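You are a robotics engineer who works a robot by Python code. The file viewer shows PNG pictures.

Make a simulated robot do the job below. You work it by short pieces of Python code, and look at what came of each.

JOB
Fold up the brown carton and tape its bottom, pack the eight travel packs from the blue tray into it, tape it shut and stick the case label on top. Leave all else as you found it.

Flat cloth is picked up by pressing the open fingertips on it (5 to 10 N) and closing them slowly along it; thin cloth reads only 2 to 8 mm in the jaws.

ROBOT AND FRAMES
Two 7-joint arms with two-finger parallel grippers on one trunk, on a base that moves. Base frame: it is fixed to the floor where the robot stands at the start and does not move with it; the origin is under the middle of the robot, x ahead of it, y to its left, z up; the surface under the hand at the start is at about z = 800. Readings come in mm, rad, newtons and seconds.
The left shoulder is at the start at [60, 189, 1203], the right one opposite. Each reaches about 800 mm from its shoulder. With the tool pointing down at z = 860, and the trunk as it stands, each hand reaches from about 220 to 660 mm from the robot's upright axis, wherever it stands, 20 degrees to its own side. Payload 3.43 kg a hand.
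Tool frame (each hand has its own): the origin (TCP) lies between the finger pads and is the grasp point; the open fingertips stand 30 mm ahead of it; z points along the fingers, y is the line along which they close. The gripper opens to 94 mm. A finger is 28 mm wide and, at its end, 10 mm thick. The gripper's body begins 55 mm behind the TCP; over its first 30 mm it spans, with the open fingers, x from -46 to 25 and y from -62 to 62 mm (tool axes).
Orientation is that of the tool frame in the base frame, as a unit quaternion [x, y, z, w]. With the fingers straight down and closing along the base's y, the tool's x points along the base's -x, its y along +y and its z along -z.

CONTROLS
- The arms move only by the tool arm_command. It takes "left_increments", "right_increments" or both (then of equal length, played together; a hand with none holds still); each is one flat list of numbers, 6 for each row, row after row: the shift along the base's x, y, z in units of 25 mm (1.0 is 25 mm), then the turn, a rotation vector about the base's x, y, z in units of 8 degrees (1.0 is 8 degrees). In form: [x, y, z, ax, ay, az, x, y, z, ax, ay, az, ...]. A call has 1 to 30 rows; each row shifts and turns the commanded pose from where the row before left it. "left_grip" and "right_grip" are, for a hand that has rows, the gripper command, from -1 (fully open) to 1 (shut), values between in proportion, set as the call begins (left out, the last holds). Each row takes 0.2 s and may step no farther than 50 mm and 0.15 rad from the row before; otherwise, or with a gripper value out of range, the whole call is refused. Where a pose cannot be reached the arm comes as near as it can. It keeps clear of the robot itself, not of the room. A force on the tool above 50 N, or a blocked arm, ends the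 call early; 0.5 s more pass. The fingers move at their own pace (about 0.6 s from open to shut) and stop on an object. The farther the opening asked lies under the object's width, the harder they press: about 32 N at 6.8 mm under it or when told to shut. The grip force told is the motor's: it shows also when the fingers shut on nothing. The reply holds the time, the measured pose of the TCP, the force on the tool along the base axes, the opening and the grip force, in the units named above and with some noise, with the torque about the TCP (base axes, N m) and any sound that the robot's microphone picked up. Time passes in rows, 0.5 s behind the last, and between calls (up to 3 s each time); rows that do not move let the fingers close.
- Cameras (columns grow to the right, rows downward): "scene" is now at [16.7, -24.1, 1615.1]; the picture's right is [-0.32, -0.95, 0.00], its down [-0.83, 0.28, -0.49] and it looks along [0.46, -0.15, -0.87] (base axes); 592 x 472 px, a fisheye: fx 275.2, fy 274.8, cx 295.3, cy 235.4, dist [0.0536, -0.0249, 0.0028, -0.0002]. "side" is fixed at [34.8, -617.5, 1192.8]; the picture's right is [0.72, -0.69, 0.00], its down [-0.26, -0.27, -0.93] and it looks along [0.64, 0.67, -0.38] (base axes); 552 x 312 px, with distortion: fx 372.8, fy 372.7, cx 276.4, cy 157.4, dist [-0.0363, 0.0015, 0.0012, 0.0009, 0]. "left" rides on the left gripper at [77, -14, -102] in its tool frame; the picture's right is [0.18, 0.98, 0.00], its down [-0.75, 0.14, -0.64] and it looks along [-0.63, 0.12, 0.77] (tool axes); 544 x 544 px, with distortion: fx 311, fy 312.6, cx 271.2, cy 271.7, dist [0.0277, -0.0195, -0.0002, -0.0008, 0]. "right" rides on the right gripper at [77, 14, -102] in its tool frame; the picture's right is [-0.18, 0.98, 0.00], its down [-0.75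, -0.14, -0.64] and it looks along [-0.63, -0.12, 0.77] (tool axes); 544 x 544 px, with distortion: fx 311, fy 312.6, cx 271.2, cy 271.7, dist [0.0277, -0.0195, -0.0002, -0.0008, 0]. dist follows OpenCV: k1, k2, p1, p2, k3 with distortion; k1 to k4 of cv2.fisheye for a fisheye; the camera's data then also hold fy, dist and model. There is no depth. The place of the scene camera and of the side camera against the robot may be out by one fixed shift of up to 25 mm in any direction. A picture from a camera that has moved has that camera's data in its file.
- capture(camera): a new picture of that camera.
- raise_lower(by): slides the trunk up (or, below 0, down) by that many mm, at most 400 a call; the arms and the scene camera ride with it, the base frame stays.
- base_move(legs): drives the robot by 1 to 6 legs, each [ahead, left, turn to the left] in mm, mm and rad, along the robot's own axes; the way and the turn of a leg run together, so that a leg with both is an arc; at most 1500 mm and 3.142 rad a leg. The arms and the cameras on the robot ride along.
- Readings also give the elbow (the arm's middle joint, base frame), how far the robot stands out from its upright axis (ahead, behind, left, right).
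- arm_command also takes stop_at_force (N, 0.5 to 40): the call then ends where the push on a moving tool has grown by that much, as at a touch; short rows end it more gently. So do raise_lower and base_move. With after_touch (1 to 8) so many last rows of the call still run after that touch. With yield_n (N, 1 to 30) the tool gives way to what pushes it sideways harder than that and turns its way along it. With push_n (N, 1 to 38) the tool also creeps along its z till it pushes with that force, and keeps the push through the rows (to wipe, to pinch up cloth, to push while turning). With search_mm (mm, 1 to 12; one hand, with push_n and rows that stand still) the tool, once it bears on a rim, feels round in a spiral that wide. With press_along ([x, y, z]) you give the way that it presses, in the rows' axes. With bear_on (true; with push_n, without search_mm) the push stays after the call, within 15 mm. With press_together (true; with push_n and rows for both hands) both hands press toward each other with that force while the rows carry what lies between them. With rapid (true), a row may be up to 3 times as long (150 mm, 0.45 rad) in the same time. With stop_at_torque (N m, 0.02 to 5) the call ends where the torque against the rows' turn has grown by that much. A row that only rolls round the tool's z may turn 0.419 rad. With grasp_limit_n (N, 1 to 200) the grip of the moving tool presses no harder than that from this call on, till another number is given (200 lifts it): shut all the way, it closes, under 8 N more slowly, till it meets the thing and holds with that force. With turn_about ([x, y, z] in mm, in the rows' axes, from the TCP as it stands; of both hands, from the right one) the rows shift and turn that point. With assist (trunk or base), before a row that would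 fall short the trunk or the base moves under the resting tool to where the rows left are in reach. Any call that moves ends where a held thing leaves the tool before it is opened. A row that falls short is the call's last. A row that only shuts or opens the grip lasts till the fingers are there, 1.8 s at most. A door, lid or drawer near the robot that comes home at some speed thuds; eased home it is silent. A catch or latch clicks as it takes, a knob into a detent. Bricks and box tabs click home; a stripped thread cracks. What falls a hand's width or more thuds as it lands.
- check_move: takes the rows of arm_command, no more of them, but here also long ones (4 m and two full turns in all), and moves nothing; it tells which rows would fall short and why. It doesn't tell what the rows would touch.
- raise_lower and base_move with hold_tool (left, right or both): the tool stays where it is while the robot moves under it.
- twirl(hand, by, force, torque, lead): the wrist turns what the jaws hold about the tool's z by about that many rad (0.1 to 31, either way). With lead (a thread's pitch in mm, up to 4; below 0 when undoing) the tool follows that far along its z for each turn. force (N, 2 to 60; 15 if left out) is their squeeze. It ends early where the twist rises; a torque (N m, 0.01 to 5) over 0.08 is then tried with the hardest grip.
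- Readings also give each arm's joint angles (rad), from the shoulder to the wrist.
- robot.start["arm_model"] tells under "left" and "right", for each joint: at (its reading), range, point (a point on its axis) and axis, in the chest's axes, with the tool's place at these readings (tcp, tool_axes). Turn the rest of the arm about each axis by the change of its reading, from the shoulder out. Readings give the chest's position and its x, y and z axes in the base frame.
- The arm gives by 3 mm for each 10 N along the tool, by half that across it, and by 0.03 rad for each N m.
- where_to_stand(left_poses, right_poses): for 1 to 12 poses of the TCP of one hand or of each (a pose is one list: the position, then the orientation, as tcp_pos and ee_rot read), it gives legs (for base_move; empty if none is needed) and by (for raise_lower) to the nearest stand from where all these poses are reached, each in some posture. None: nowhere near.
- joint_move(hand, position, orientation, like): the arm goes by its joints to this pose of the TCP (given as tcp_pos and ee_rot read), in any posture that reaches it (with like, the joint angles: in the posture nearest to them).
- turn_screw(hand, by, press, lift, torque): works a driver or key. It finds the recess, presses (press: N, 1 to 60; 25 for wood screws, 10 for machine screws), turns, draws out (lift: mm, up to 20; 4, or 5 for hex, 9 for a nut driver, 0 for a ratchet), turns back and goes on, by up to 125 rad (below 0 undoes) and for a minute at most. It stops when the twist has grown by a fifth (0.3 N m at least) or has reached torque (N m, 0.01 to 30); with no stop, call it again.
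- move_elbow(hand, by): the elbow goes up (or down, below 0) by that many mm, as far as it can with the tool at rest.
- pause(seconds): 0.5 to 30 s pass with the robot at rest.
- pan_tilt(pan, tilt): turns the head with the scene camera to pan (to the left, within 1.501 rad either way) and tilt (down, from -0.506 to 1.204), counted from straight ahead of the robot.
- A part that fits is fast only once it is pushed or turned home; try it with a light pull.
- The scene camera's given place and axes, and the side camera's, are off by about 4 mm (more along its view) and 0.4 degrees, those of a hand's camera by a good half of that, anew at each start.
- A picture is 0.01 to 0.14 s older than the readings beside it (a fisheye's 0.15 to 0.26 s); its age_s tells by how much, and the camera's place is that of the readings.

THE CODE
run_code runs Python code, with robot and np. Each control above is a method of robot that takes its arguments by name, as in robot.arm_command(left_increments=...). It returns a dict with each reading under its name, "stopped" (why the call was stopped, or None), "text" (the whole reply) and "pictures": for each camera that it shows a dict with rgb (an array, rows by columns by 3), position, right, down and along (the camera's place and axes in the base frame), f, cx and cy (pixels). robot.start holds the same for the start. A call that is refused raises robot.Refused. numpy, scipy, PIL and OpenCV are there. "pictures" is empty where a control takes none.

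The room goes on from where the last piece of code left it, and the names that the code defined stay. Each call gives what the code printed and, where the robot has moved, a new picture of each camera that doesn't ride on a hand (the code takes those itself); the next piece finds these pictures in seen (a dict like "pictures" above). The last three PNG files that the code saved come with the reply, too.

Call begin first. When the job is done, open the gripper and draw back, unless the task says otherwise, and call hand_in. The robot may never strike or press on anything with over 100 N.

Request:
begin()

```text
The code runs in /workdir/runs/start0.
time: 0.0
left_tcp_pos: [470.9, 273.9, 1114.3]
left_ee_rot: [0.0, 1.0, -0.001, 0.0]
left_contact_force: [0.8, -0.4, 0.2]
left_torque: [-0.02, -0.02, 0.01]
left_width: 94.2
left_grasp_force: 0.0
left_joint angles: [0.204, 0.456, 0.113, 1.67, 0.0, 0.902, -0.204]
left_elbow: [237.7, 227.5, 1461.4]
right_tcp_pos: [335.8, -95.8, 1081.7]
right_ee_rot: [0.0, 1.0, -0.001, 0.0]
right_contact_force: [-0.4, 0.1, 0.7]
right_torque: [-0.02, 0.02, 0.01]
right_width: 93.5
right_grasp_force: 0.1
right_joint angles: [-0.323, 0.136, 0.243, 2.182, 0.0, 0.579, 0.323]
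right_elbow: [165.0, -151.0, 1496.9]
trunk travel left (down, up): [-775.0, 215.0]
robot x, y, heading: [-1.0, 0.8, -0.001]
stands out: [519.0, 230.0, 336.0, 271.0]
chest position: [2.9, 0.6, 1204.1]
chest axes: [[1.0, 0.0, -0.0014], [0.0, 1.0, -0.0005], [0.0014, 0.0005, 1.0]]
head pan, tilt: [-0.323, 1.063]
at 0 s; pictures: scene, side
```

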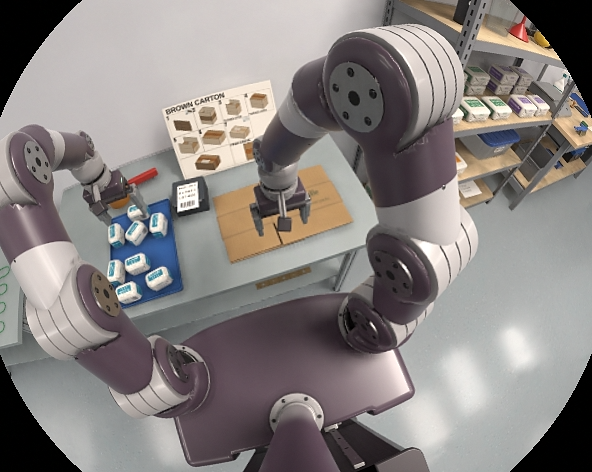

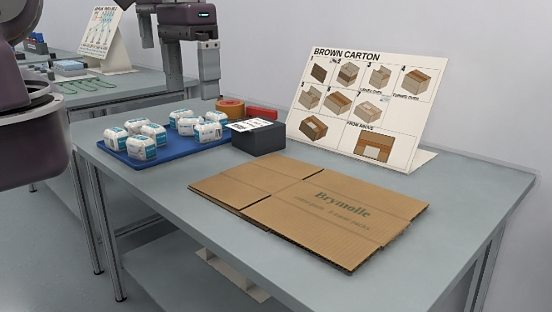

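```python
from PIL import Image
import cv2, json
print({k:v for k,v in robot.start.items() if k not in('pictures','text')})
def save(p,name,scale=1,crop=None):
    im=Image.fromarray(p['rgb'])
    if crop: im=im.crop(crop)
    if scale!=1: im=im.resize((int(im.width*scale),int(im.height*scale)),Image.LANCZOS)
    im.save(name)
l=robot.capture(camera='left'); r=robot.capture(camera='right')
print(l.keys()); print({k:v for k,v in l['pictures']['left'].items() if k!='rgb'})
save(l['pictures']['left'],'l.png',2); save(r['pictures']['right'],'r.png',2)
save(robot.start['pictures']['side'],'s.png',3)
```

```text
{'stopped': None, 'time': 0.0, 'left_tcp_pos': [470.9, 273.9, 1114.3], 'left_ee_rot': [0.0, 1.0, -0.001, 0.0], 'left_contact_force': [0.8, -0.4, 0.2], 'left_torque': [-0.02, -0.02, 0.01], 'left_width': 94.2, 'left_grasp_force': 0.0, 'left_joint angles': [0.204, 0.456, 0.113, 1.67, 0.0, 0.902, -0.204], 'left_elbow': [237.7, 227.5, 1461.4], 'right_tcp_pos': [335.8, -95.8, 1081.7], 'right_ee_rot': [0.0, 1.0, -0.001, 0.0], 'right_contact_force': [-0.4, 0.1, 0.7], 'right_torque': [-0.02, 0.02, 0.01], 'right_width': 93.5, 'right_grasp_force': 0.1, 'right_joint angles': [-0.323, 0.136, 0.243, 2.182, 0.0, 0.579, 0.323], 'right_elbow': [165.0, -151.0, 1496.9], 'trunk travel left (down, up)': [-775.0, 215.0], 'robot x, y, heading': [-1.0, 0.8, -0.001], 'stands out': [519.0, 230.0, 336.0, 271.0], 'chest position': [2.9, 0.6, 1204.1], 'chest axes': [[1.0, 0.0, -0.0014], [0.0, 1.0, -0.0005], [0.0014, 0.0005, 1.0]], 'head pan, tilt': [-0.323, 1.063], 'arm_model': {'left': {'at': [0.2042, 0.45553, 0.11345, 1.66958, -0.00035, 0.90234, -0.20385], 'range': [[-2.25147, 2.25147], [-0.31416, 2.70526], [-0.45379, 1.65806], [0.03491, 2.56563], [-2.86234, 2.86234], [-2.00713, 0.95993], [-3.00197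, 3.00197]], 'point': [[58.5, 188.3, -99.4], [58.3, 188.3, 0.6], [126.5, 202.4, 143.3], [238.7, 225.6, 258.5], [326.3, 243.7, 232.3], [467.9, 273.1, 118.6], [468.0, 273.1, 48.6]], 'axis': [[-0.0014, -0.0005, 1.0], [-0.2028, 0.9792, 0.0002], [-0.2028, 0.9792, 0.0002], [-0.2028, 0.9792, 0.0002], [-0.7698, -0.1595, 0.6181], [-0.2026, 0.9793, 0.0004], [-0.002, -0.0009, 1.0]], 'slides': [False, False, False, False, False, False, False], 'tcp': [468.3, 273.2, -86.4], 'tool_axes': [[-1.0, -0.0001, -0.002], [-0.0001, 1.0, 0.0009], [0.002, 0.0009, -1.0]]}, 'right': {'at': [-0.32271, 0.13631, 0.24225, 2.18253, -0.00035, 0.58032, 0.32306], 'range': [[-2.25147, 2.25147], [-0.31416, 2.70526], [-0.45379, 1.65806], [0.03491, 2.56563], [-2.86234, 2.86234], [-2.00713, 0.95993], [-3.00197, 3.00197]], 'point': [[58.5, -189.3, -99.6], [58.3, -189.4, 0.4], [78.6, -182.6, 157.7], [164.6, -153.9, 292.6], [237.2, -129.6, 239.3], [333.1, -97.5, 85.7], [333.2, -97.5, 15.7]], 'axis': [[0.0014, 0.0005, -1.0], [-0.3171, 0.9484, 0.0], [-0.3171, 0.9484, 0.0], [-0.3171, 0.9484, 0.0], [0.5214, 0.1743, -0.8353], [-0.3175, 0.9483, -0.0002], [0.0018, 0.0004, -1.0]], 'slides': [False, False, False, False, False, False, False], 'tcp': [333.4, -97.4, -119.3], 'tool_axes': [[-1.0, 0.0, -0.0018], [0.0, 1.0, 0.0004], [0.0018, 0.0004, -1.0]]}}}
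dict_keys(['stopped', 'text', 'taken', 'pictures'])
{'position': array([ 395.3,  260.9, 1217.1]), 'right': array([-0.1837,  0.983 ,  0.    ]), 'down': array([0.7546, 0.1411, 0.6409]), 'along': array([ 0.6299,  0.1177, -0.7677]), 'f': 311.0, 'cx': 271.2, 'cy': 271.7, 'fy': 312.6, 'dist': array([ 0.0277, -0.0195, -0.0002, -0.0008,  0.    ]), 'model': 'radial', 'age_s': 0.033}
at 0 s; pictures: l.png, r.png, s.png
```

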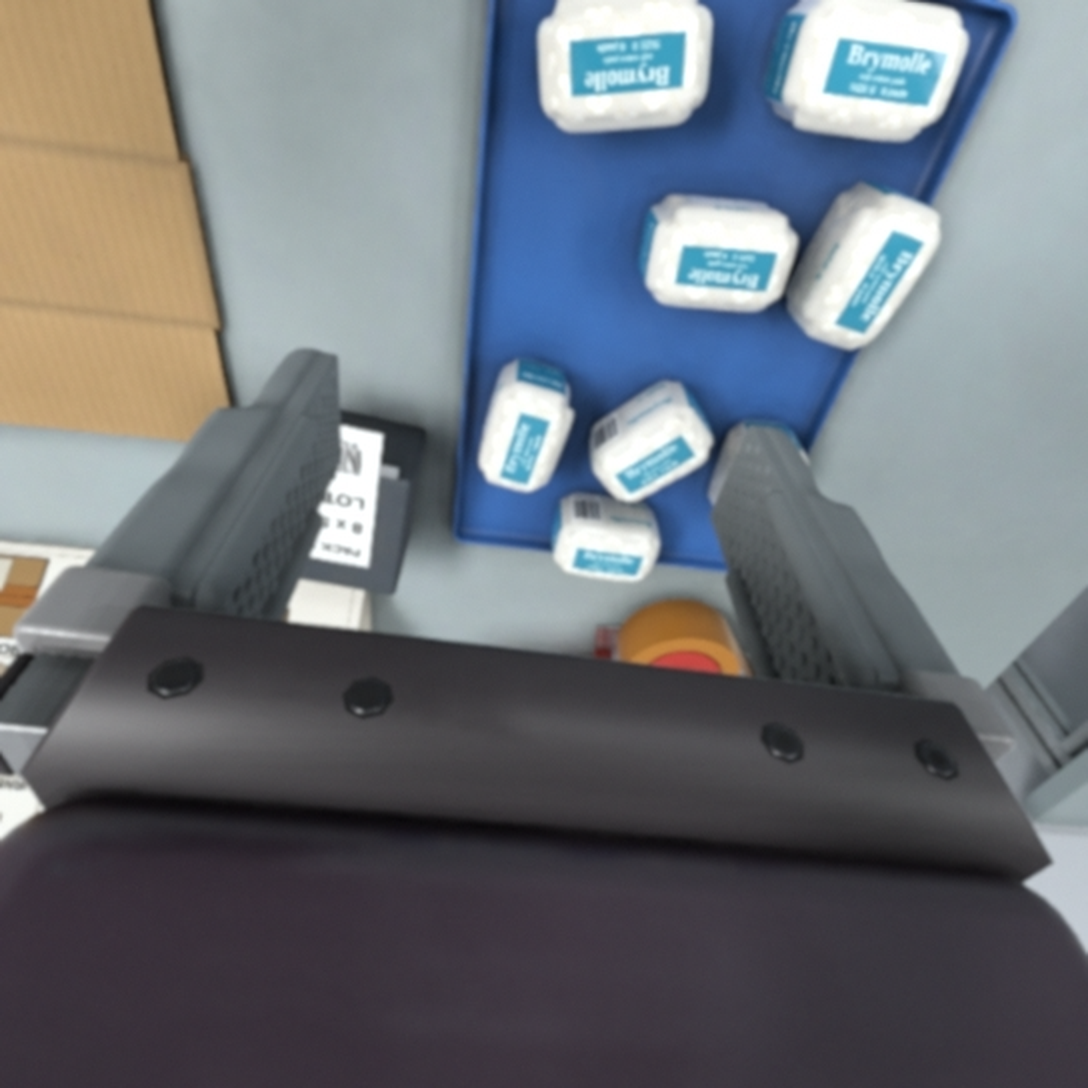

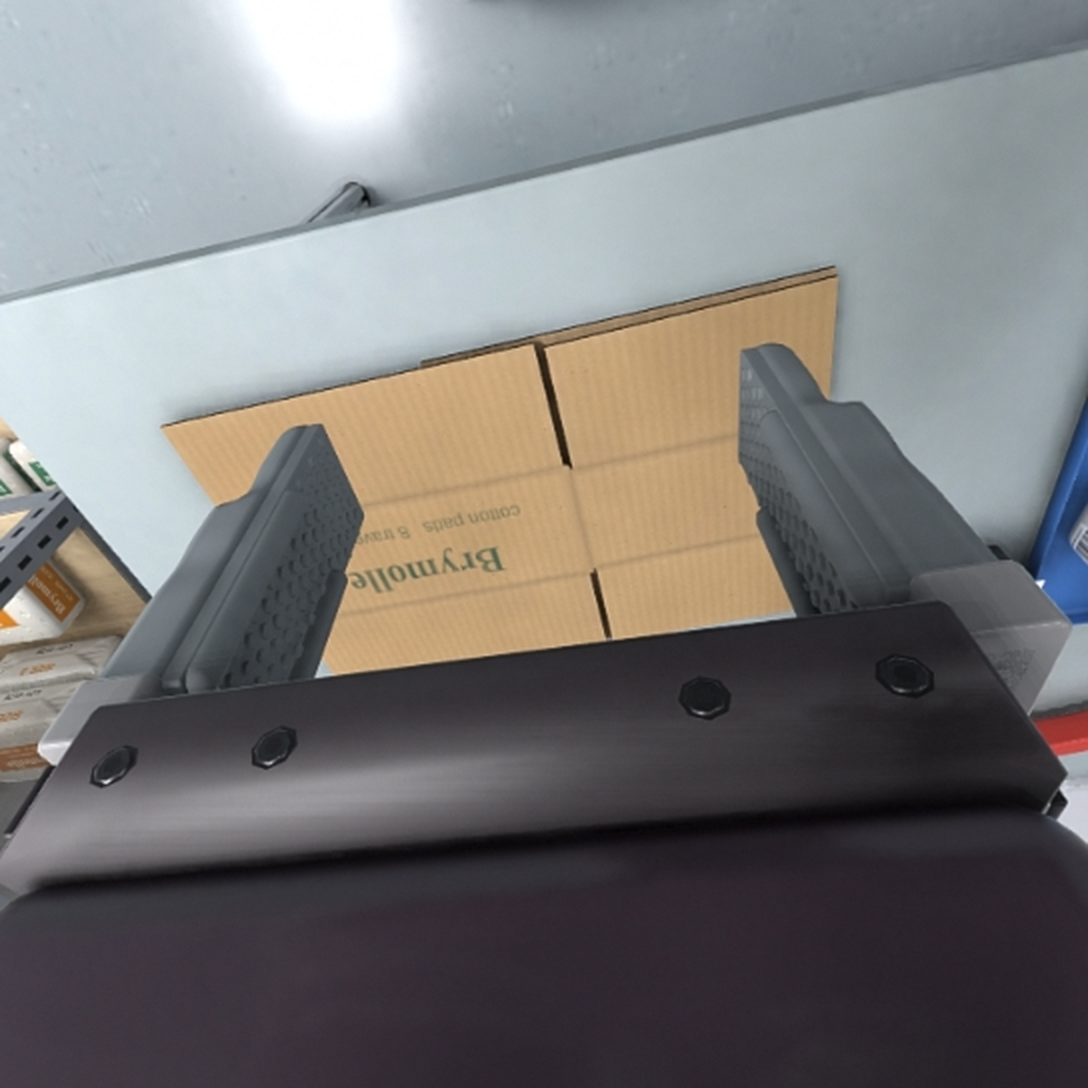

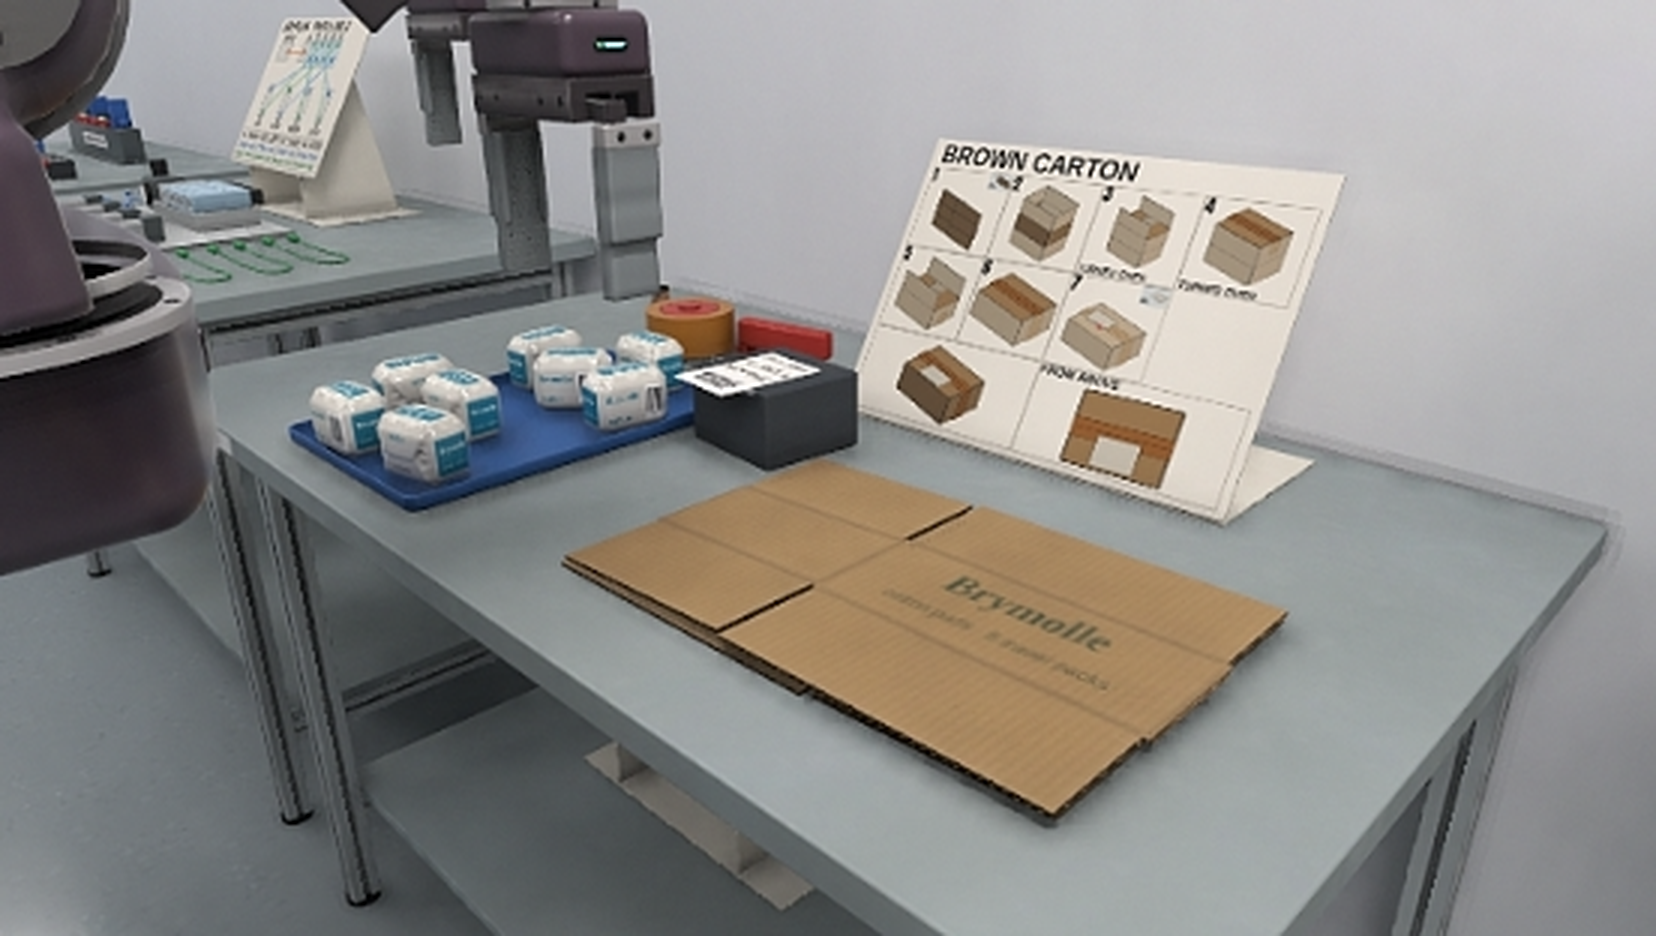

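```python
from scipy.spatial.transform import Rotation as Rot, Slerp
np.set_printoptions(precision=1,suppress=True,linewidth=150)
A=lambda *a: np.array(a if len(a)>1 else a[0],float)
def unit(v): v=np.array(v,float); return v/np.linalg.norm(v)
def Kmat(p): return np.array([[p['f'],0,p['cx']],[0,p.get('fy',p['f']),p['cy']],[0,0,1.]])
def ray(p,uv):
    pts=np.array(uv,float).reshape(-1,1,2)
    if 'fish' in p.get('model',''): n=cv2.fisheye.undistortPoints(pts,Kmat(p),np.array(p['dist'],float)[:4])
    else: n=cv2.undistortPoints(pts,Kmat(p),np.array(p['dist'],float))
    n=n.reshape(2)
    return unit(n[0]*A(p['right'])+n[1]*A(p['down'])+A(p['along']))
def onz(p,uv,z):
    d=ray(p,uv); o=A(p['position']); return o+d*(z-o[2])/d[2]
def onplane(p,uv,P,n):
    d=ray(p,uv); o=A(p['position']); return o+d*np.dot(A(P)-o,n)/np.dot(d,n)
def proj(p,X):
    X=np.array(X,float).reshape(-1,3)-A(p['position'])
    c=np.stack([X@A(p['right']),X@A(p['down']),X@A(p['along'])],1).reshape(-1,1,3)
    if 'fish' in p.get('model',''): u,_=cv2.fisheye.projectPoints(c,np.zeros(3),np.zeros(3),Kmat(p),np.array(p['dist'],float)[:4])
    else: u,_=cv2.projectPoints(c,np.zeros(3),np.zeros(3),Kmat(p),np.array(p['dist'],float))
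    return u.reshape(-1,2)
def tri(*obs):
    M=np.zeros((3,3)); b=np.zeros(3)
    for p,uv in obs:
        d=ray(p,uv); P=np.eye(3)-np.outer(d,d); M+=P; b+=P@A(p['position'])
    X=np.linalg.solve(M,b)
    err=[round(float(np.linalg.norm(np.cross(X-A(p['position']),ray(p,uv)))),1) for p,uv in obs]
    return X,err
def cap(c): return robot.capture(camera=c)['pictures'][c]
S=dict(robot.start)
def upd(r):
    global S
    for k,v in r.items():
        if k!='pictures': S[k]=v
    return r
def pose(h): return A(S[h+'_tcp_pos']), Rot.from_quat(S[h+'_ee_rot'])
def frame(z,y=None,x=None):
    z=unit(z)
    if y is not None:
        y=A(y); y=unit(y-z*np.dot(y,z)); x=np.cross(y,z)
    else:
        x=A(x); x=unit(x-z*np.dot(x,z)); y=np.cross(z,x)
    return Rot.from_matrix(np.stack([x,y,z],1))
DOWN=frame([0,0,-1],[0,1,0])
def Rz(d): return Rot.from_euler('z',d,degrees=True)
def Ry(d): return Rot.from_euler('y',d,degrees=True)
def Rx(d): return Rot.from_euler('x',d,degrees=True)
def st(r=None):
    for h in('left','right'):
        p,R=pose(h); M=R.as_matrix()
        print(h,p,'z',np.round(M[:,2],2).tolist(),'y',np.round(M[:,1],2).tolist(),'F',S[h+'_contact_force'],'T',S[h+'_torque'],'w',S[h+'_width'],'g',S[h+'_grasp_force'])
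    print('t',S['time'],'stopped',S['stopped'])
pl=l['pictures']['left']; pr=r['pictures']['right']; ps=robot.start['pictures']['side']; pc=robot.start['pictures']['scene']
print(pc['model'],ps['model'])
print('carton corners from right cam')
for uv in [(163,425),(837,277),(540,343),(570,466),(594,570),(608,638),(421,361),(835,266)]:
    print(uv,onz(pr,A(uv)/2,806))
print('side')
for uv in [(565,557),(1055,812),(1288,613),(825,460),(718,630),(812,585),(907,539),(971,507),(1140,738),(1230,663)]:
    print(uv,onz(ps,A(uv)/3,806))
print('table',[onz(ps,A(uv)/3,800) for uv in [(215,425),(1610,520),(1295,936),(965,936)]])
print('card',[onz(ps,A(uv)/3,800) for uv in [(1222,522),(860,412),(1312,462)]])
```

```text
fisheye radial
carton corners from right cam
(163, 425) [ 420.8 -374.4  806. ]
(837, 277) [404.7  65.1 806. ]
(540, 343) [ 410.9 -112.   806. ]
(570, 466) [ 503.4 -107.6  806. ]
(594, 570) [ 606.3 -103.9  806. ]
(608, 638) [ 690.9 -102.3  806. ]
(421, 361) [ 408.6 -188.6  806. ]
(835, 266) [398.2  63.2 806. ]
side
(565, 557) [427.3  85.6 806. ]
(1055, 812) [ 451.6 -356.6  806. ]
(1288, 613) [ 746.5 -345.4  806. ]
(825, 460) [715.2  94.1 806. ]
(718, 630) [442.9 -84.6 806. ]
(812, 585) [534.  -81.3 806. ]
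(907, 539) [642.7 -76.8 806. ]
(971, 507) [729.1 -71.9 806. ]
(1140, 738) [ 541.4 -352.3  806. ]
(1230, 663) [ 655.4 -349.   806. ]
table [array([331.7, 628. , 800. ]), array([1115.1, -463.2,  800. ]), array([ 465. , -482.9,  800. ]), array([ 355.5, -375.4,  800. ])]
card [array([ 868.5, -230.9,  800. ]), array([850.8, 181.2, 800. ]), array([1060.1, -223.2,  800. ])]
at 0 s; pictures: none, as the robot has not moved
```

```python
CMD={h:pose(h) for h in('left','right')}
def interp(p0,R0,p1,R1,n):
    rv=(R1*R0.inv()).as_rotvec()
    return [(p0+(p1-p0)*k/n, Rot.from_rotvec(rv*k/n)*R0) for k in range(1,n+1)]
def torows(p0,R0,seq):
    rows=[]
    for p,R in seq:
        rows+=list((p-p0)/25)+list(np.degrees((R*R0.inv()).as_rotvec())/8)
        p0,R0=p,R
    return [float(x) for x in rows]
def wgrip(w): return float(np.clip(1-2*w/94.,-1,1))
def play(seqs,grips={},quiet=False,start=None,**kw):
    """seqs: hand -> list of (p,R), equal length"""
    hs=list(seqs); n=len(seqs[hs[0]])
    cur={h:(start[h] if start and h in start else pose(h)) for h in hs}
    for i in range(0,n,30):
        a={}
        for h in hs:
            s=seqs[h][i:i+30]
            a[h+'_increments']=torows(*cur[h],s); cur[h]=s[-1]
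            if h in grips: a[h+'_grip']=grips[h]
        r=upd(robot.arm_command(**a,**kw))
        for h in hs: CMD[h]=cur[h]
        ex=[ln for ln in r['text'].split('\n') if not any(ln.startswith(k) for k in ('time','left_','right_','trunk tr','robot x','stands','chest','head'))]
        if ex and not quiet: print('  >',' | '.join(ex))
        if r['stopped']: break
    return r
def mv(left=None,right=None,step=30,rstep=0.12,gl=None,gr=None,hold=0,n=None,show=True,**kw):
    tg={}
    for h,t in(('left',left),('right',right)):
        if t is None: continue
        p0,R0=pose(h)
        if isinstance(t,tuple) and len(t)==2: p1,R1=t
        else: p1,R1=t,None
        p1=p0 if p1 is None else A(p1); R1=R0 if R1 is None else R1
        tg[h]=(p0,R0,p1,R1)
    if n is None:
        n=max(max(int(np.ceil(np.linalg.norm(p1-p0)/step)),int(np.ceil((R1*R0.inv()).magnitude()/rstep)),1) for p0,R0,p1,R1 in tg.values())
    seqs={h:interp(*t,n)+[(t[2],t[3])]*hold for h,t in tg.items()}
    g={}
    if gl is not None: g['left']=gl
    if gr is not None: g['right']=gr
    r=play(seqs,g,**kw)
    if show:
        for h in tg:
            p,R=pose(h)
            print(h,p,'err',p-tg[h][2],'%.1fdeg'%np.degrees((R*tg[h][3].inv()).magnitude()),'F',S[h+'_contact_force'],'w',S[h+'_width'],'g',S[h+'_grasp_force'],'stop',r['stopped'])
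    return r
def chk(h,p1,R1,n=None,frm=None):
    p0,R0=pose(h)
    seq=[]
    if frm is not None:
        seq+= [frm]; pp,RR=frm
    else: pp,RR=p0,R0
    seq+=interp(pp,RR,A(p1),R1,n or 4)
    return robot.check_move(**{h+'_increments':torows(p0,R0,seq)})['text']
r=mv(right=([560,-60,1080],Ry(-35)*DOWN))
print(r['text'])
p=cap('right'); Image.fromarray(p['rgb']).rotate(180).resize((1632,1632),Image.LANCZOS).save('a.png')
```

```text
> right joints allow a turn about the tool's z of: [2.269, -4.538]
right [ 560.1  -61.1 1083.9] err [ 0.1 -1.1  3.9] 0.4deg F [-0.4, -1.2, 0.5] w 93.5 g 0.1 stop None
time: 2.9
left_tcp_pos: [470.8, 273.9, 1114.3]
left_ee_rot: [0.0, 1.0, -0.001, -0.001]
left_contact_force: [0.6, 0.9, 0.0]
left_torque: [0.01, 0.01, 0.03]
left_width: 94.2
left_grasp_force: 0.1
left_joint angles: [0.204, 0.454, 0.113, 1.672, 0.0, 0.902, -0.204]
left_elbow: [236.8, 224.5, 1461.5]
right_tcp_pos: [560.1, -61.1, 1083.9]
right_ee_rot: [-0.001, 0.955, 0.001, 0.298]
right_contact_force: [-0.4, -1.2, 0.5]
right_torque: [0.01, 0.01, -0.01]
right_width: 93.5
right_grasp_force: 0.1
right_joint angles: [-0.318, 0.347, 0.496, 1.573, -0.904, 0.227, 1.155]
right_elbow: [246.0, -130.8, 1428.9]
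right joints allow a turn about the tool's z of: [2.269, -4.538]
trunk travel left (down, up): [-775.0, 215.0]
robot x, y, heading: [-1.0, 0.8, -0.001]
stands out: [589.0, 230.0, 336.0, 271.0]
chest position: [3.3, 0.7, 1204.1]
chest axes: [[1.0, 0.0, -0.0018], [0.0, 1.0, -0.0006], [0.0018, 0.0006, 1.0]]
head pan, tilt: [-0.323, 1.063]
at 3 s; pictures: scene, side, a.png
```

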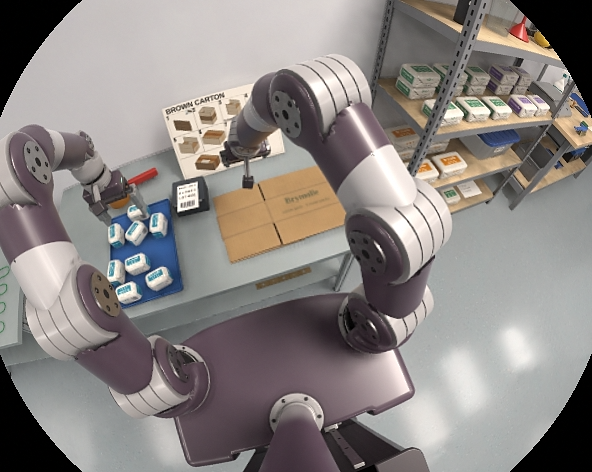

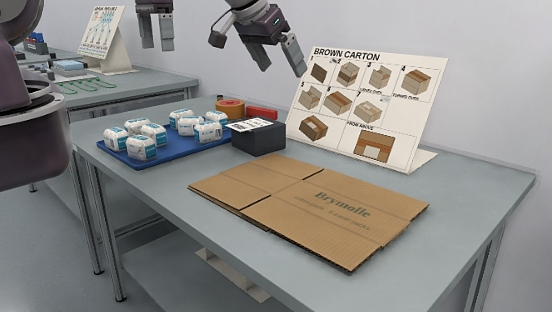

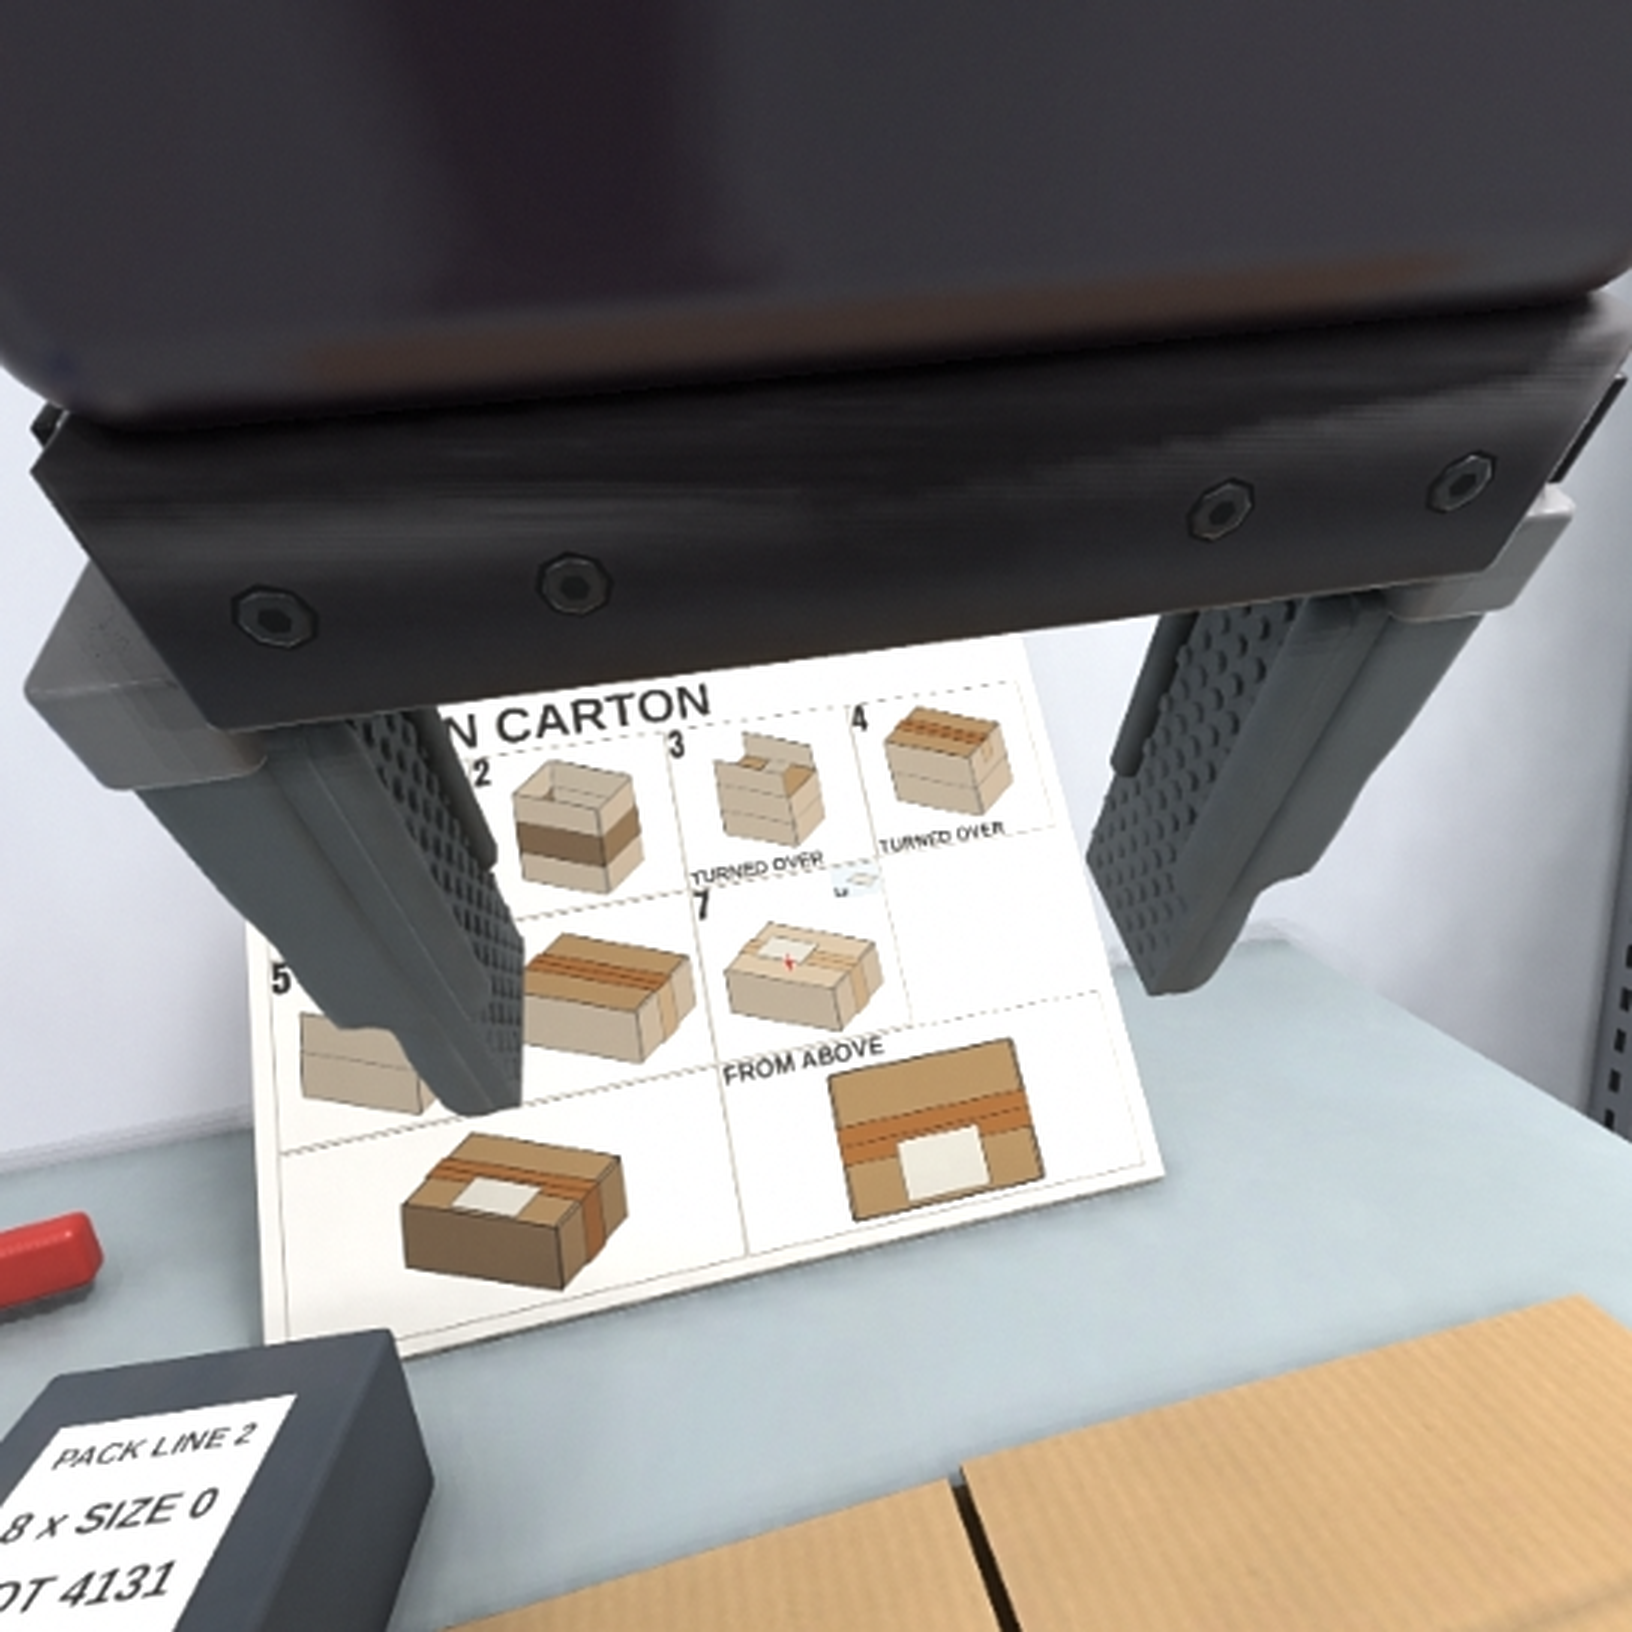

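```python
def shot(c,name,scale=2,rot=False,crop=None):
    p=cap(c); im=Image.fromarray(p['rgb'])
    if crop: im=im.crop(crop)
    if rot: im=im.rotate(180)
    im.resize((int(im.width*scale),int(im.height*scale)),Image.LANCZOS).save(name); return p
_play=play
r=mv(right=([740,-10,1110],Ry(-55)*DOWN),left=([680,330,1020],Ry(-10)*DOWN))
pr2=shot('right','a.png',3,True,(0,0,544,340)); pl2=shot('left','b.png',3,True,(0,0,544,340))
```

```text
> left hand out of reach, approached as far as the arm can: row 6 (row 6: joint 6 at its end (1 is at the shoulder); short by 21.0 mm and 0.017 rad) | left joints allow a turn about the tool's z of: [2.618, -3.142] | right joints allow a turn about the tool's z of: [2.269, -4.538]
left [ 607.7  312.2 1051.9] err [-72.3 -17.8  31.9] 3.2deg F [0.1, -1.1, -0.1] w 94.2 g 0.0 stop None
right [ 694.5  -23.4 1099.3] err [-45.5 -13.4 -10.7] 4.6deg F [0.0, 0.0, -0.1] w 93.5 g 0.0 stop None
at 5 s; pictures: scene, side, a.png, b.png
```

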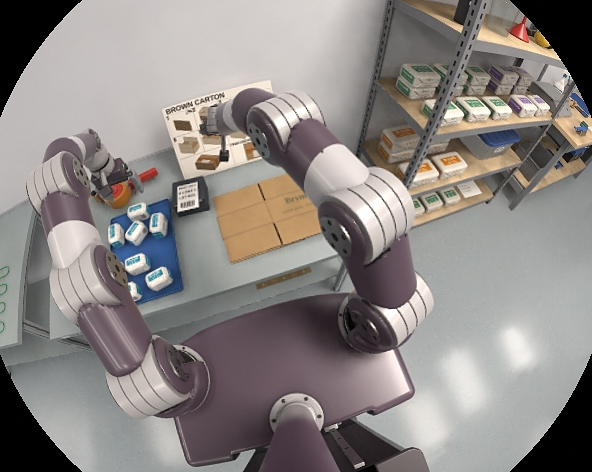

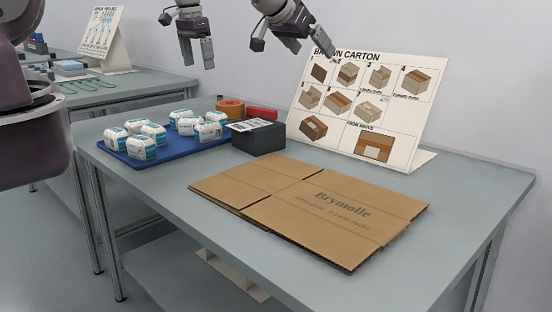

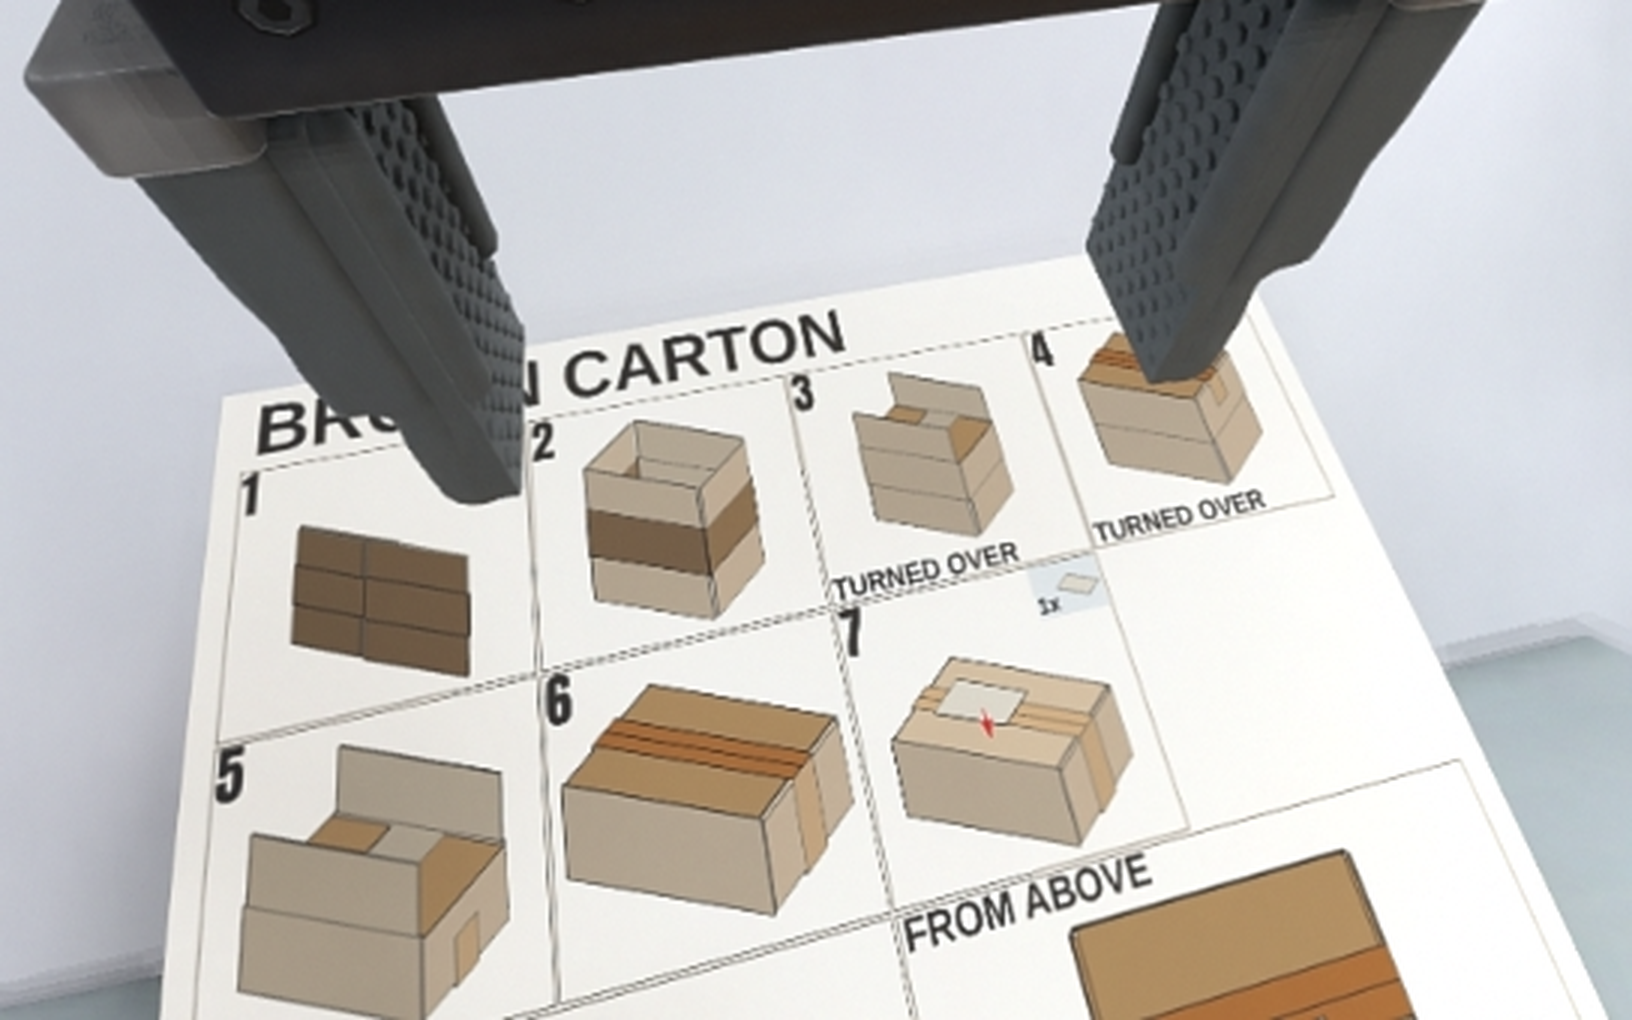

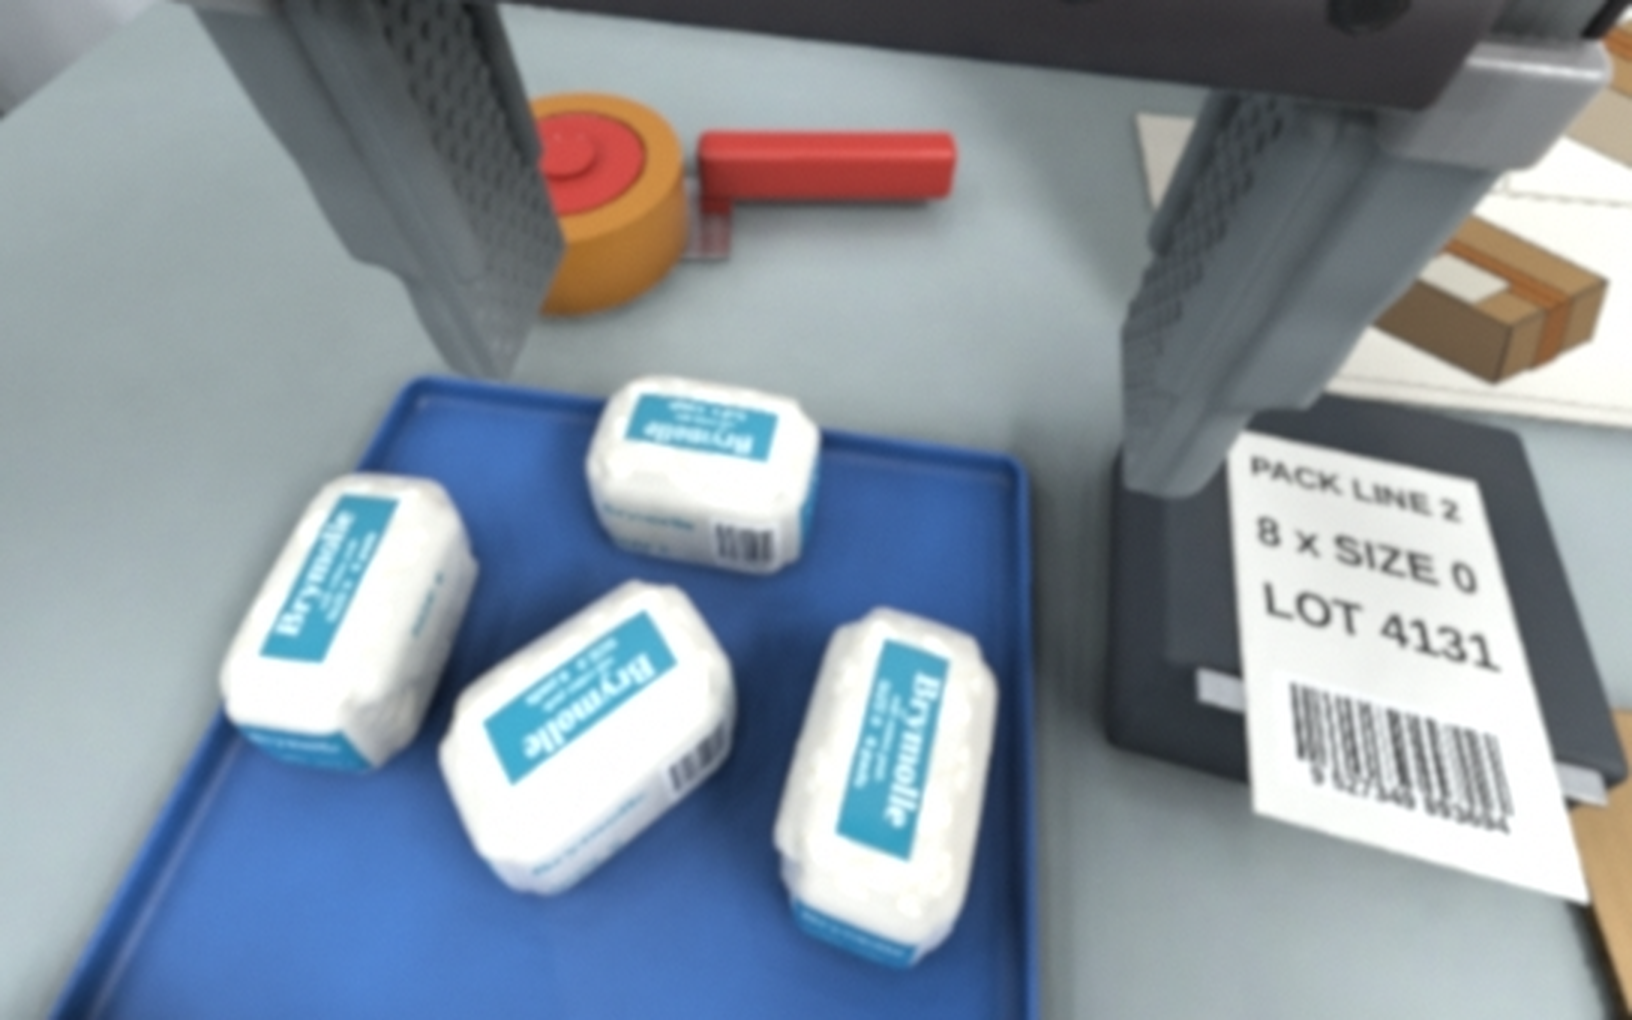

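```python
from scipy.optimize import least_squares
AM=robot.start['arm_model']
def rod(a,t):
    K=np.array([[0,-a[2],a[1]],[a[2],0,-a[0]],[-a[1],a[0],0]]); return np.eye(3)+np.sin(t)*K+(1-np.cos(t))*K@K
def fkc(h,q,pts=False):
    m=AM[h]; R=np.eye(3); t=np.zeros(3); P=[]
    for i in range(7):
        a=unit(m['axis'][i]); c=A(m['point'][i]); P.append(R@c+t)
        Ri=rod(a,q[i]-m['at'][i]); t=t+R@(c-Ri@c); R=R@Ri
    T=R@A(m['tcp'])+t; M=R@np.array(m['tool_axes']).T
    return (T,M,P) if pts else (T,M)
def chest(): return A(S['chest position']),np.array(S['chest axes']).T
def fk(h,q,ch=None):
    c,C=ch or chest(); T,M,P=fkc(h,q,True); return c+C@T,C@M,[c+C@p for p in P]
def ik(h,p,R,q0=None,ch=None,tries=1,margin=0.03):
    c,C=ch or chest(); pc=C.T@(A(p)-c); Mc=C.T@R.as_matrix()
    rg=np.array(AM[h]['range']); lo,hi=rg[:,0]+margin,rg[:,1]-margin
    best=None; rng=np.random.default_rng(0); out=[]
    for k in range(tries):
        q=np.clip(A(q0 if q0 is not None else S[h+'_joint angles']),lo+1e-4,hi-1e-4) if k==0 else rng.uniform(lo,hi)
        qs=q.copy()
        def f(x):
            T,M=fkc(h,x); return np.r_[T-pc,200*Rot.from_matrix(M@Mc.T).as_rotvec(),0.3*(x-qs)]
        s=least_squares(f,q,bounds=(lo,hi),max_nfev=60)
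        e=np.linalg.norm(s.fun[:6]); out.append((e,s.x))
    if tries==1: return out[0]
    return sorted(out,key=lambda t:t[0])
for h in('left','right'): print(fk(h,S[h+'_joint angles'])[0],S[h+'_tcp_pos'],S[h+'_joint angles'])
r=mv(right=([520,-150,1100],DOWN))
print(chk('left',[700,380,1000],Ry(-30)*DOWN))
print(ik('left',[700,380,1000],Ry(-30)*DOWN))
```

```text
[ 606.2  312.7 1053.4] [607.7, 312.2, 1051.9] [0.23, 0.956, 0.016, 1.093, 0.031, 0.96, -0.248]
[ 692.3  -22.6 1101.9] [694.5, -23.4, 1099.3] [-0.335, 0.66, 0.527, 0.977, -1.124, 0.286, 1.33]
  > right joints allow a turn about the tool's z of: [2.793, -2.967]
right [ 521.9 -147.7 1102.3] err [1.9 2.3 2.3] 0.3deg F [-0.3, -0.6, 0.2] w 93.5 g 0.1 stop None
every row is in reach
(np.float64(0.0005666365330286948), array([ 0.3,  1.3, -0. ,  0.8,  0.3,  0.6, -0.5]))
at 7 s; pictures: scene, side
```

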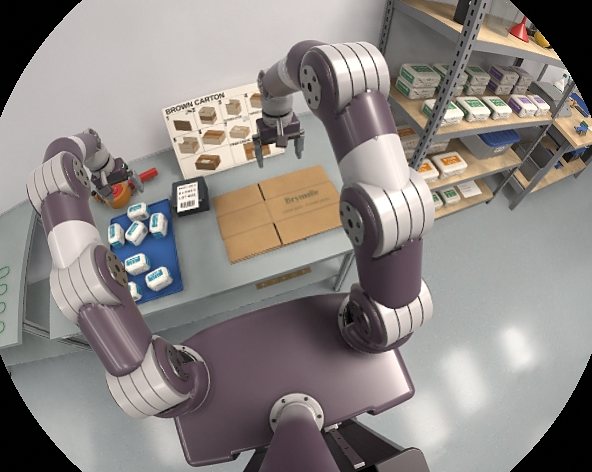

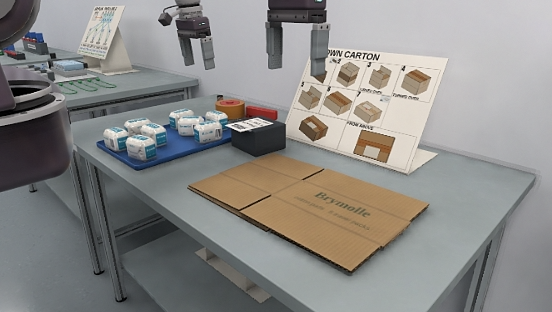

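```python
r=mv(left=([720,400,990],Ry(-30)*DOWN))
pl3=shot('left','a.png',3,False,(0,0,544,340))
r=mv(left=([790,430,930],Ry(-35)*DOWN))
pl4=shot('left','b.png',3,False,(0,0,544,340))
```

```text
> left joints allow a turn about the tool's z of: [2.443, -3.491]
left [718.8 397.8 988.3] err [-1.2 -2.2 -1.7] 0.4deg F [0.1, 0.2, 0.0] w 94.2 g 0.1 stop None
  > left hand out of reach, approached as far as the arm can: row 1 (row 1: the arm is stretched; short by 25.0 mm and 0.017 rad) | left joints allow a turn about the tool's z of: [2.443, -3.491]
left [719.2 398.1 988. ] err [-70.8 -31.9  58. ] 5.2deg F [-0.1, 0.5, -0.2] w 94.2 g 0.1 stop None
at 10 s; pictures: scene, side, a.png, b.png
```

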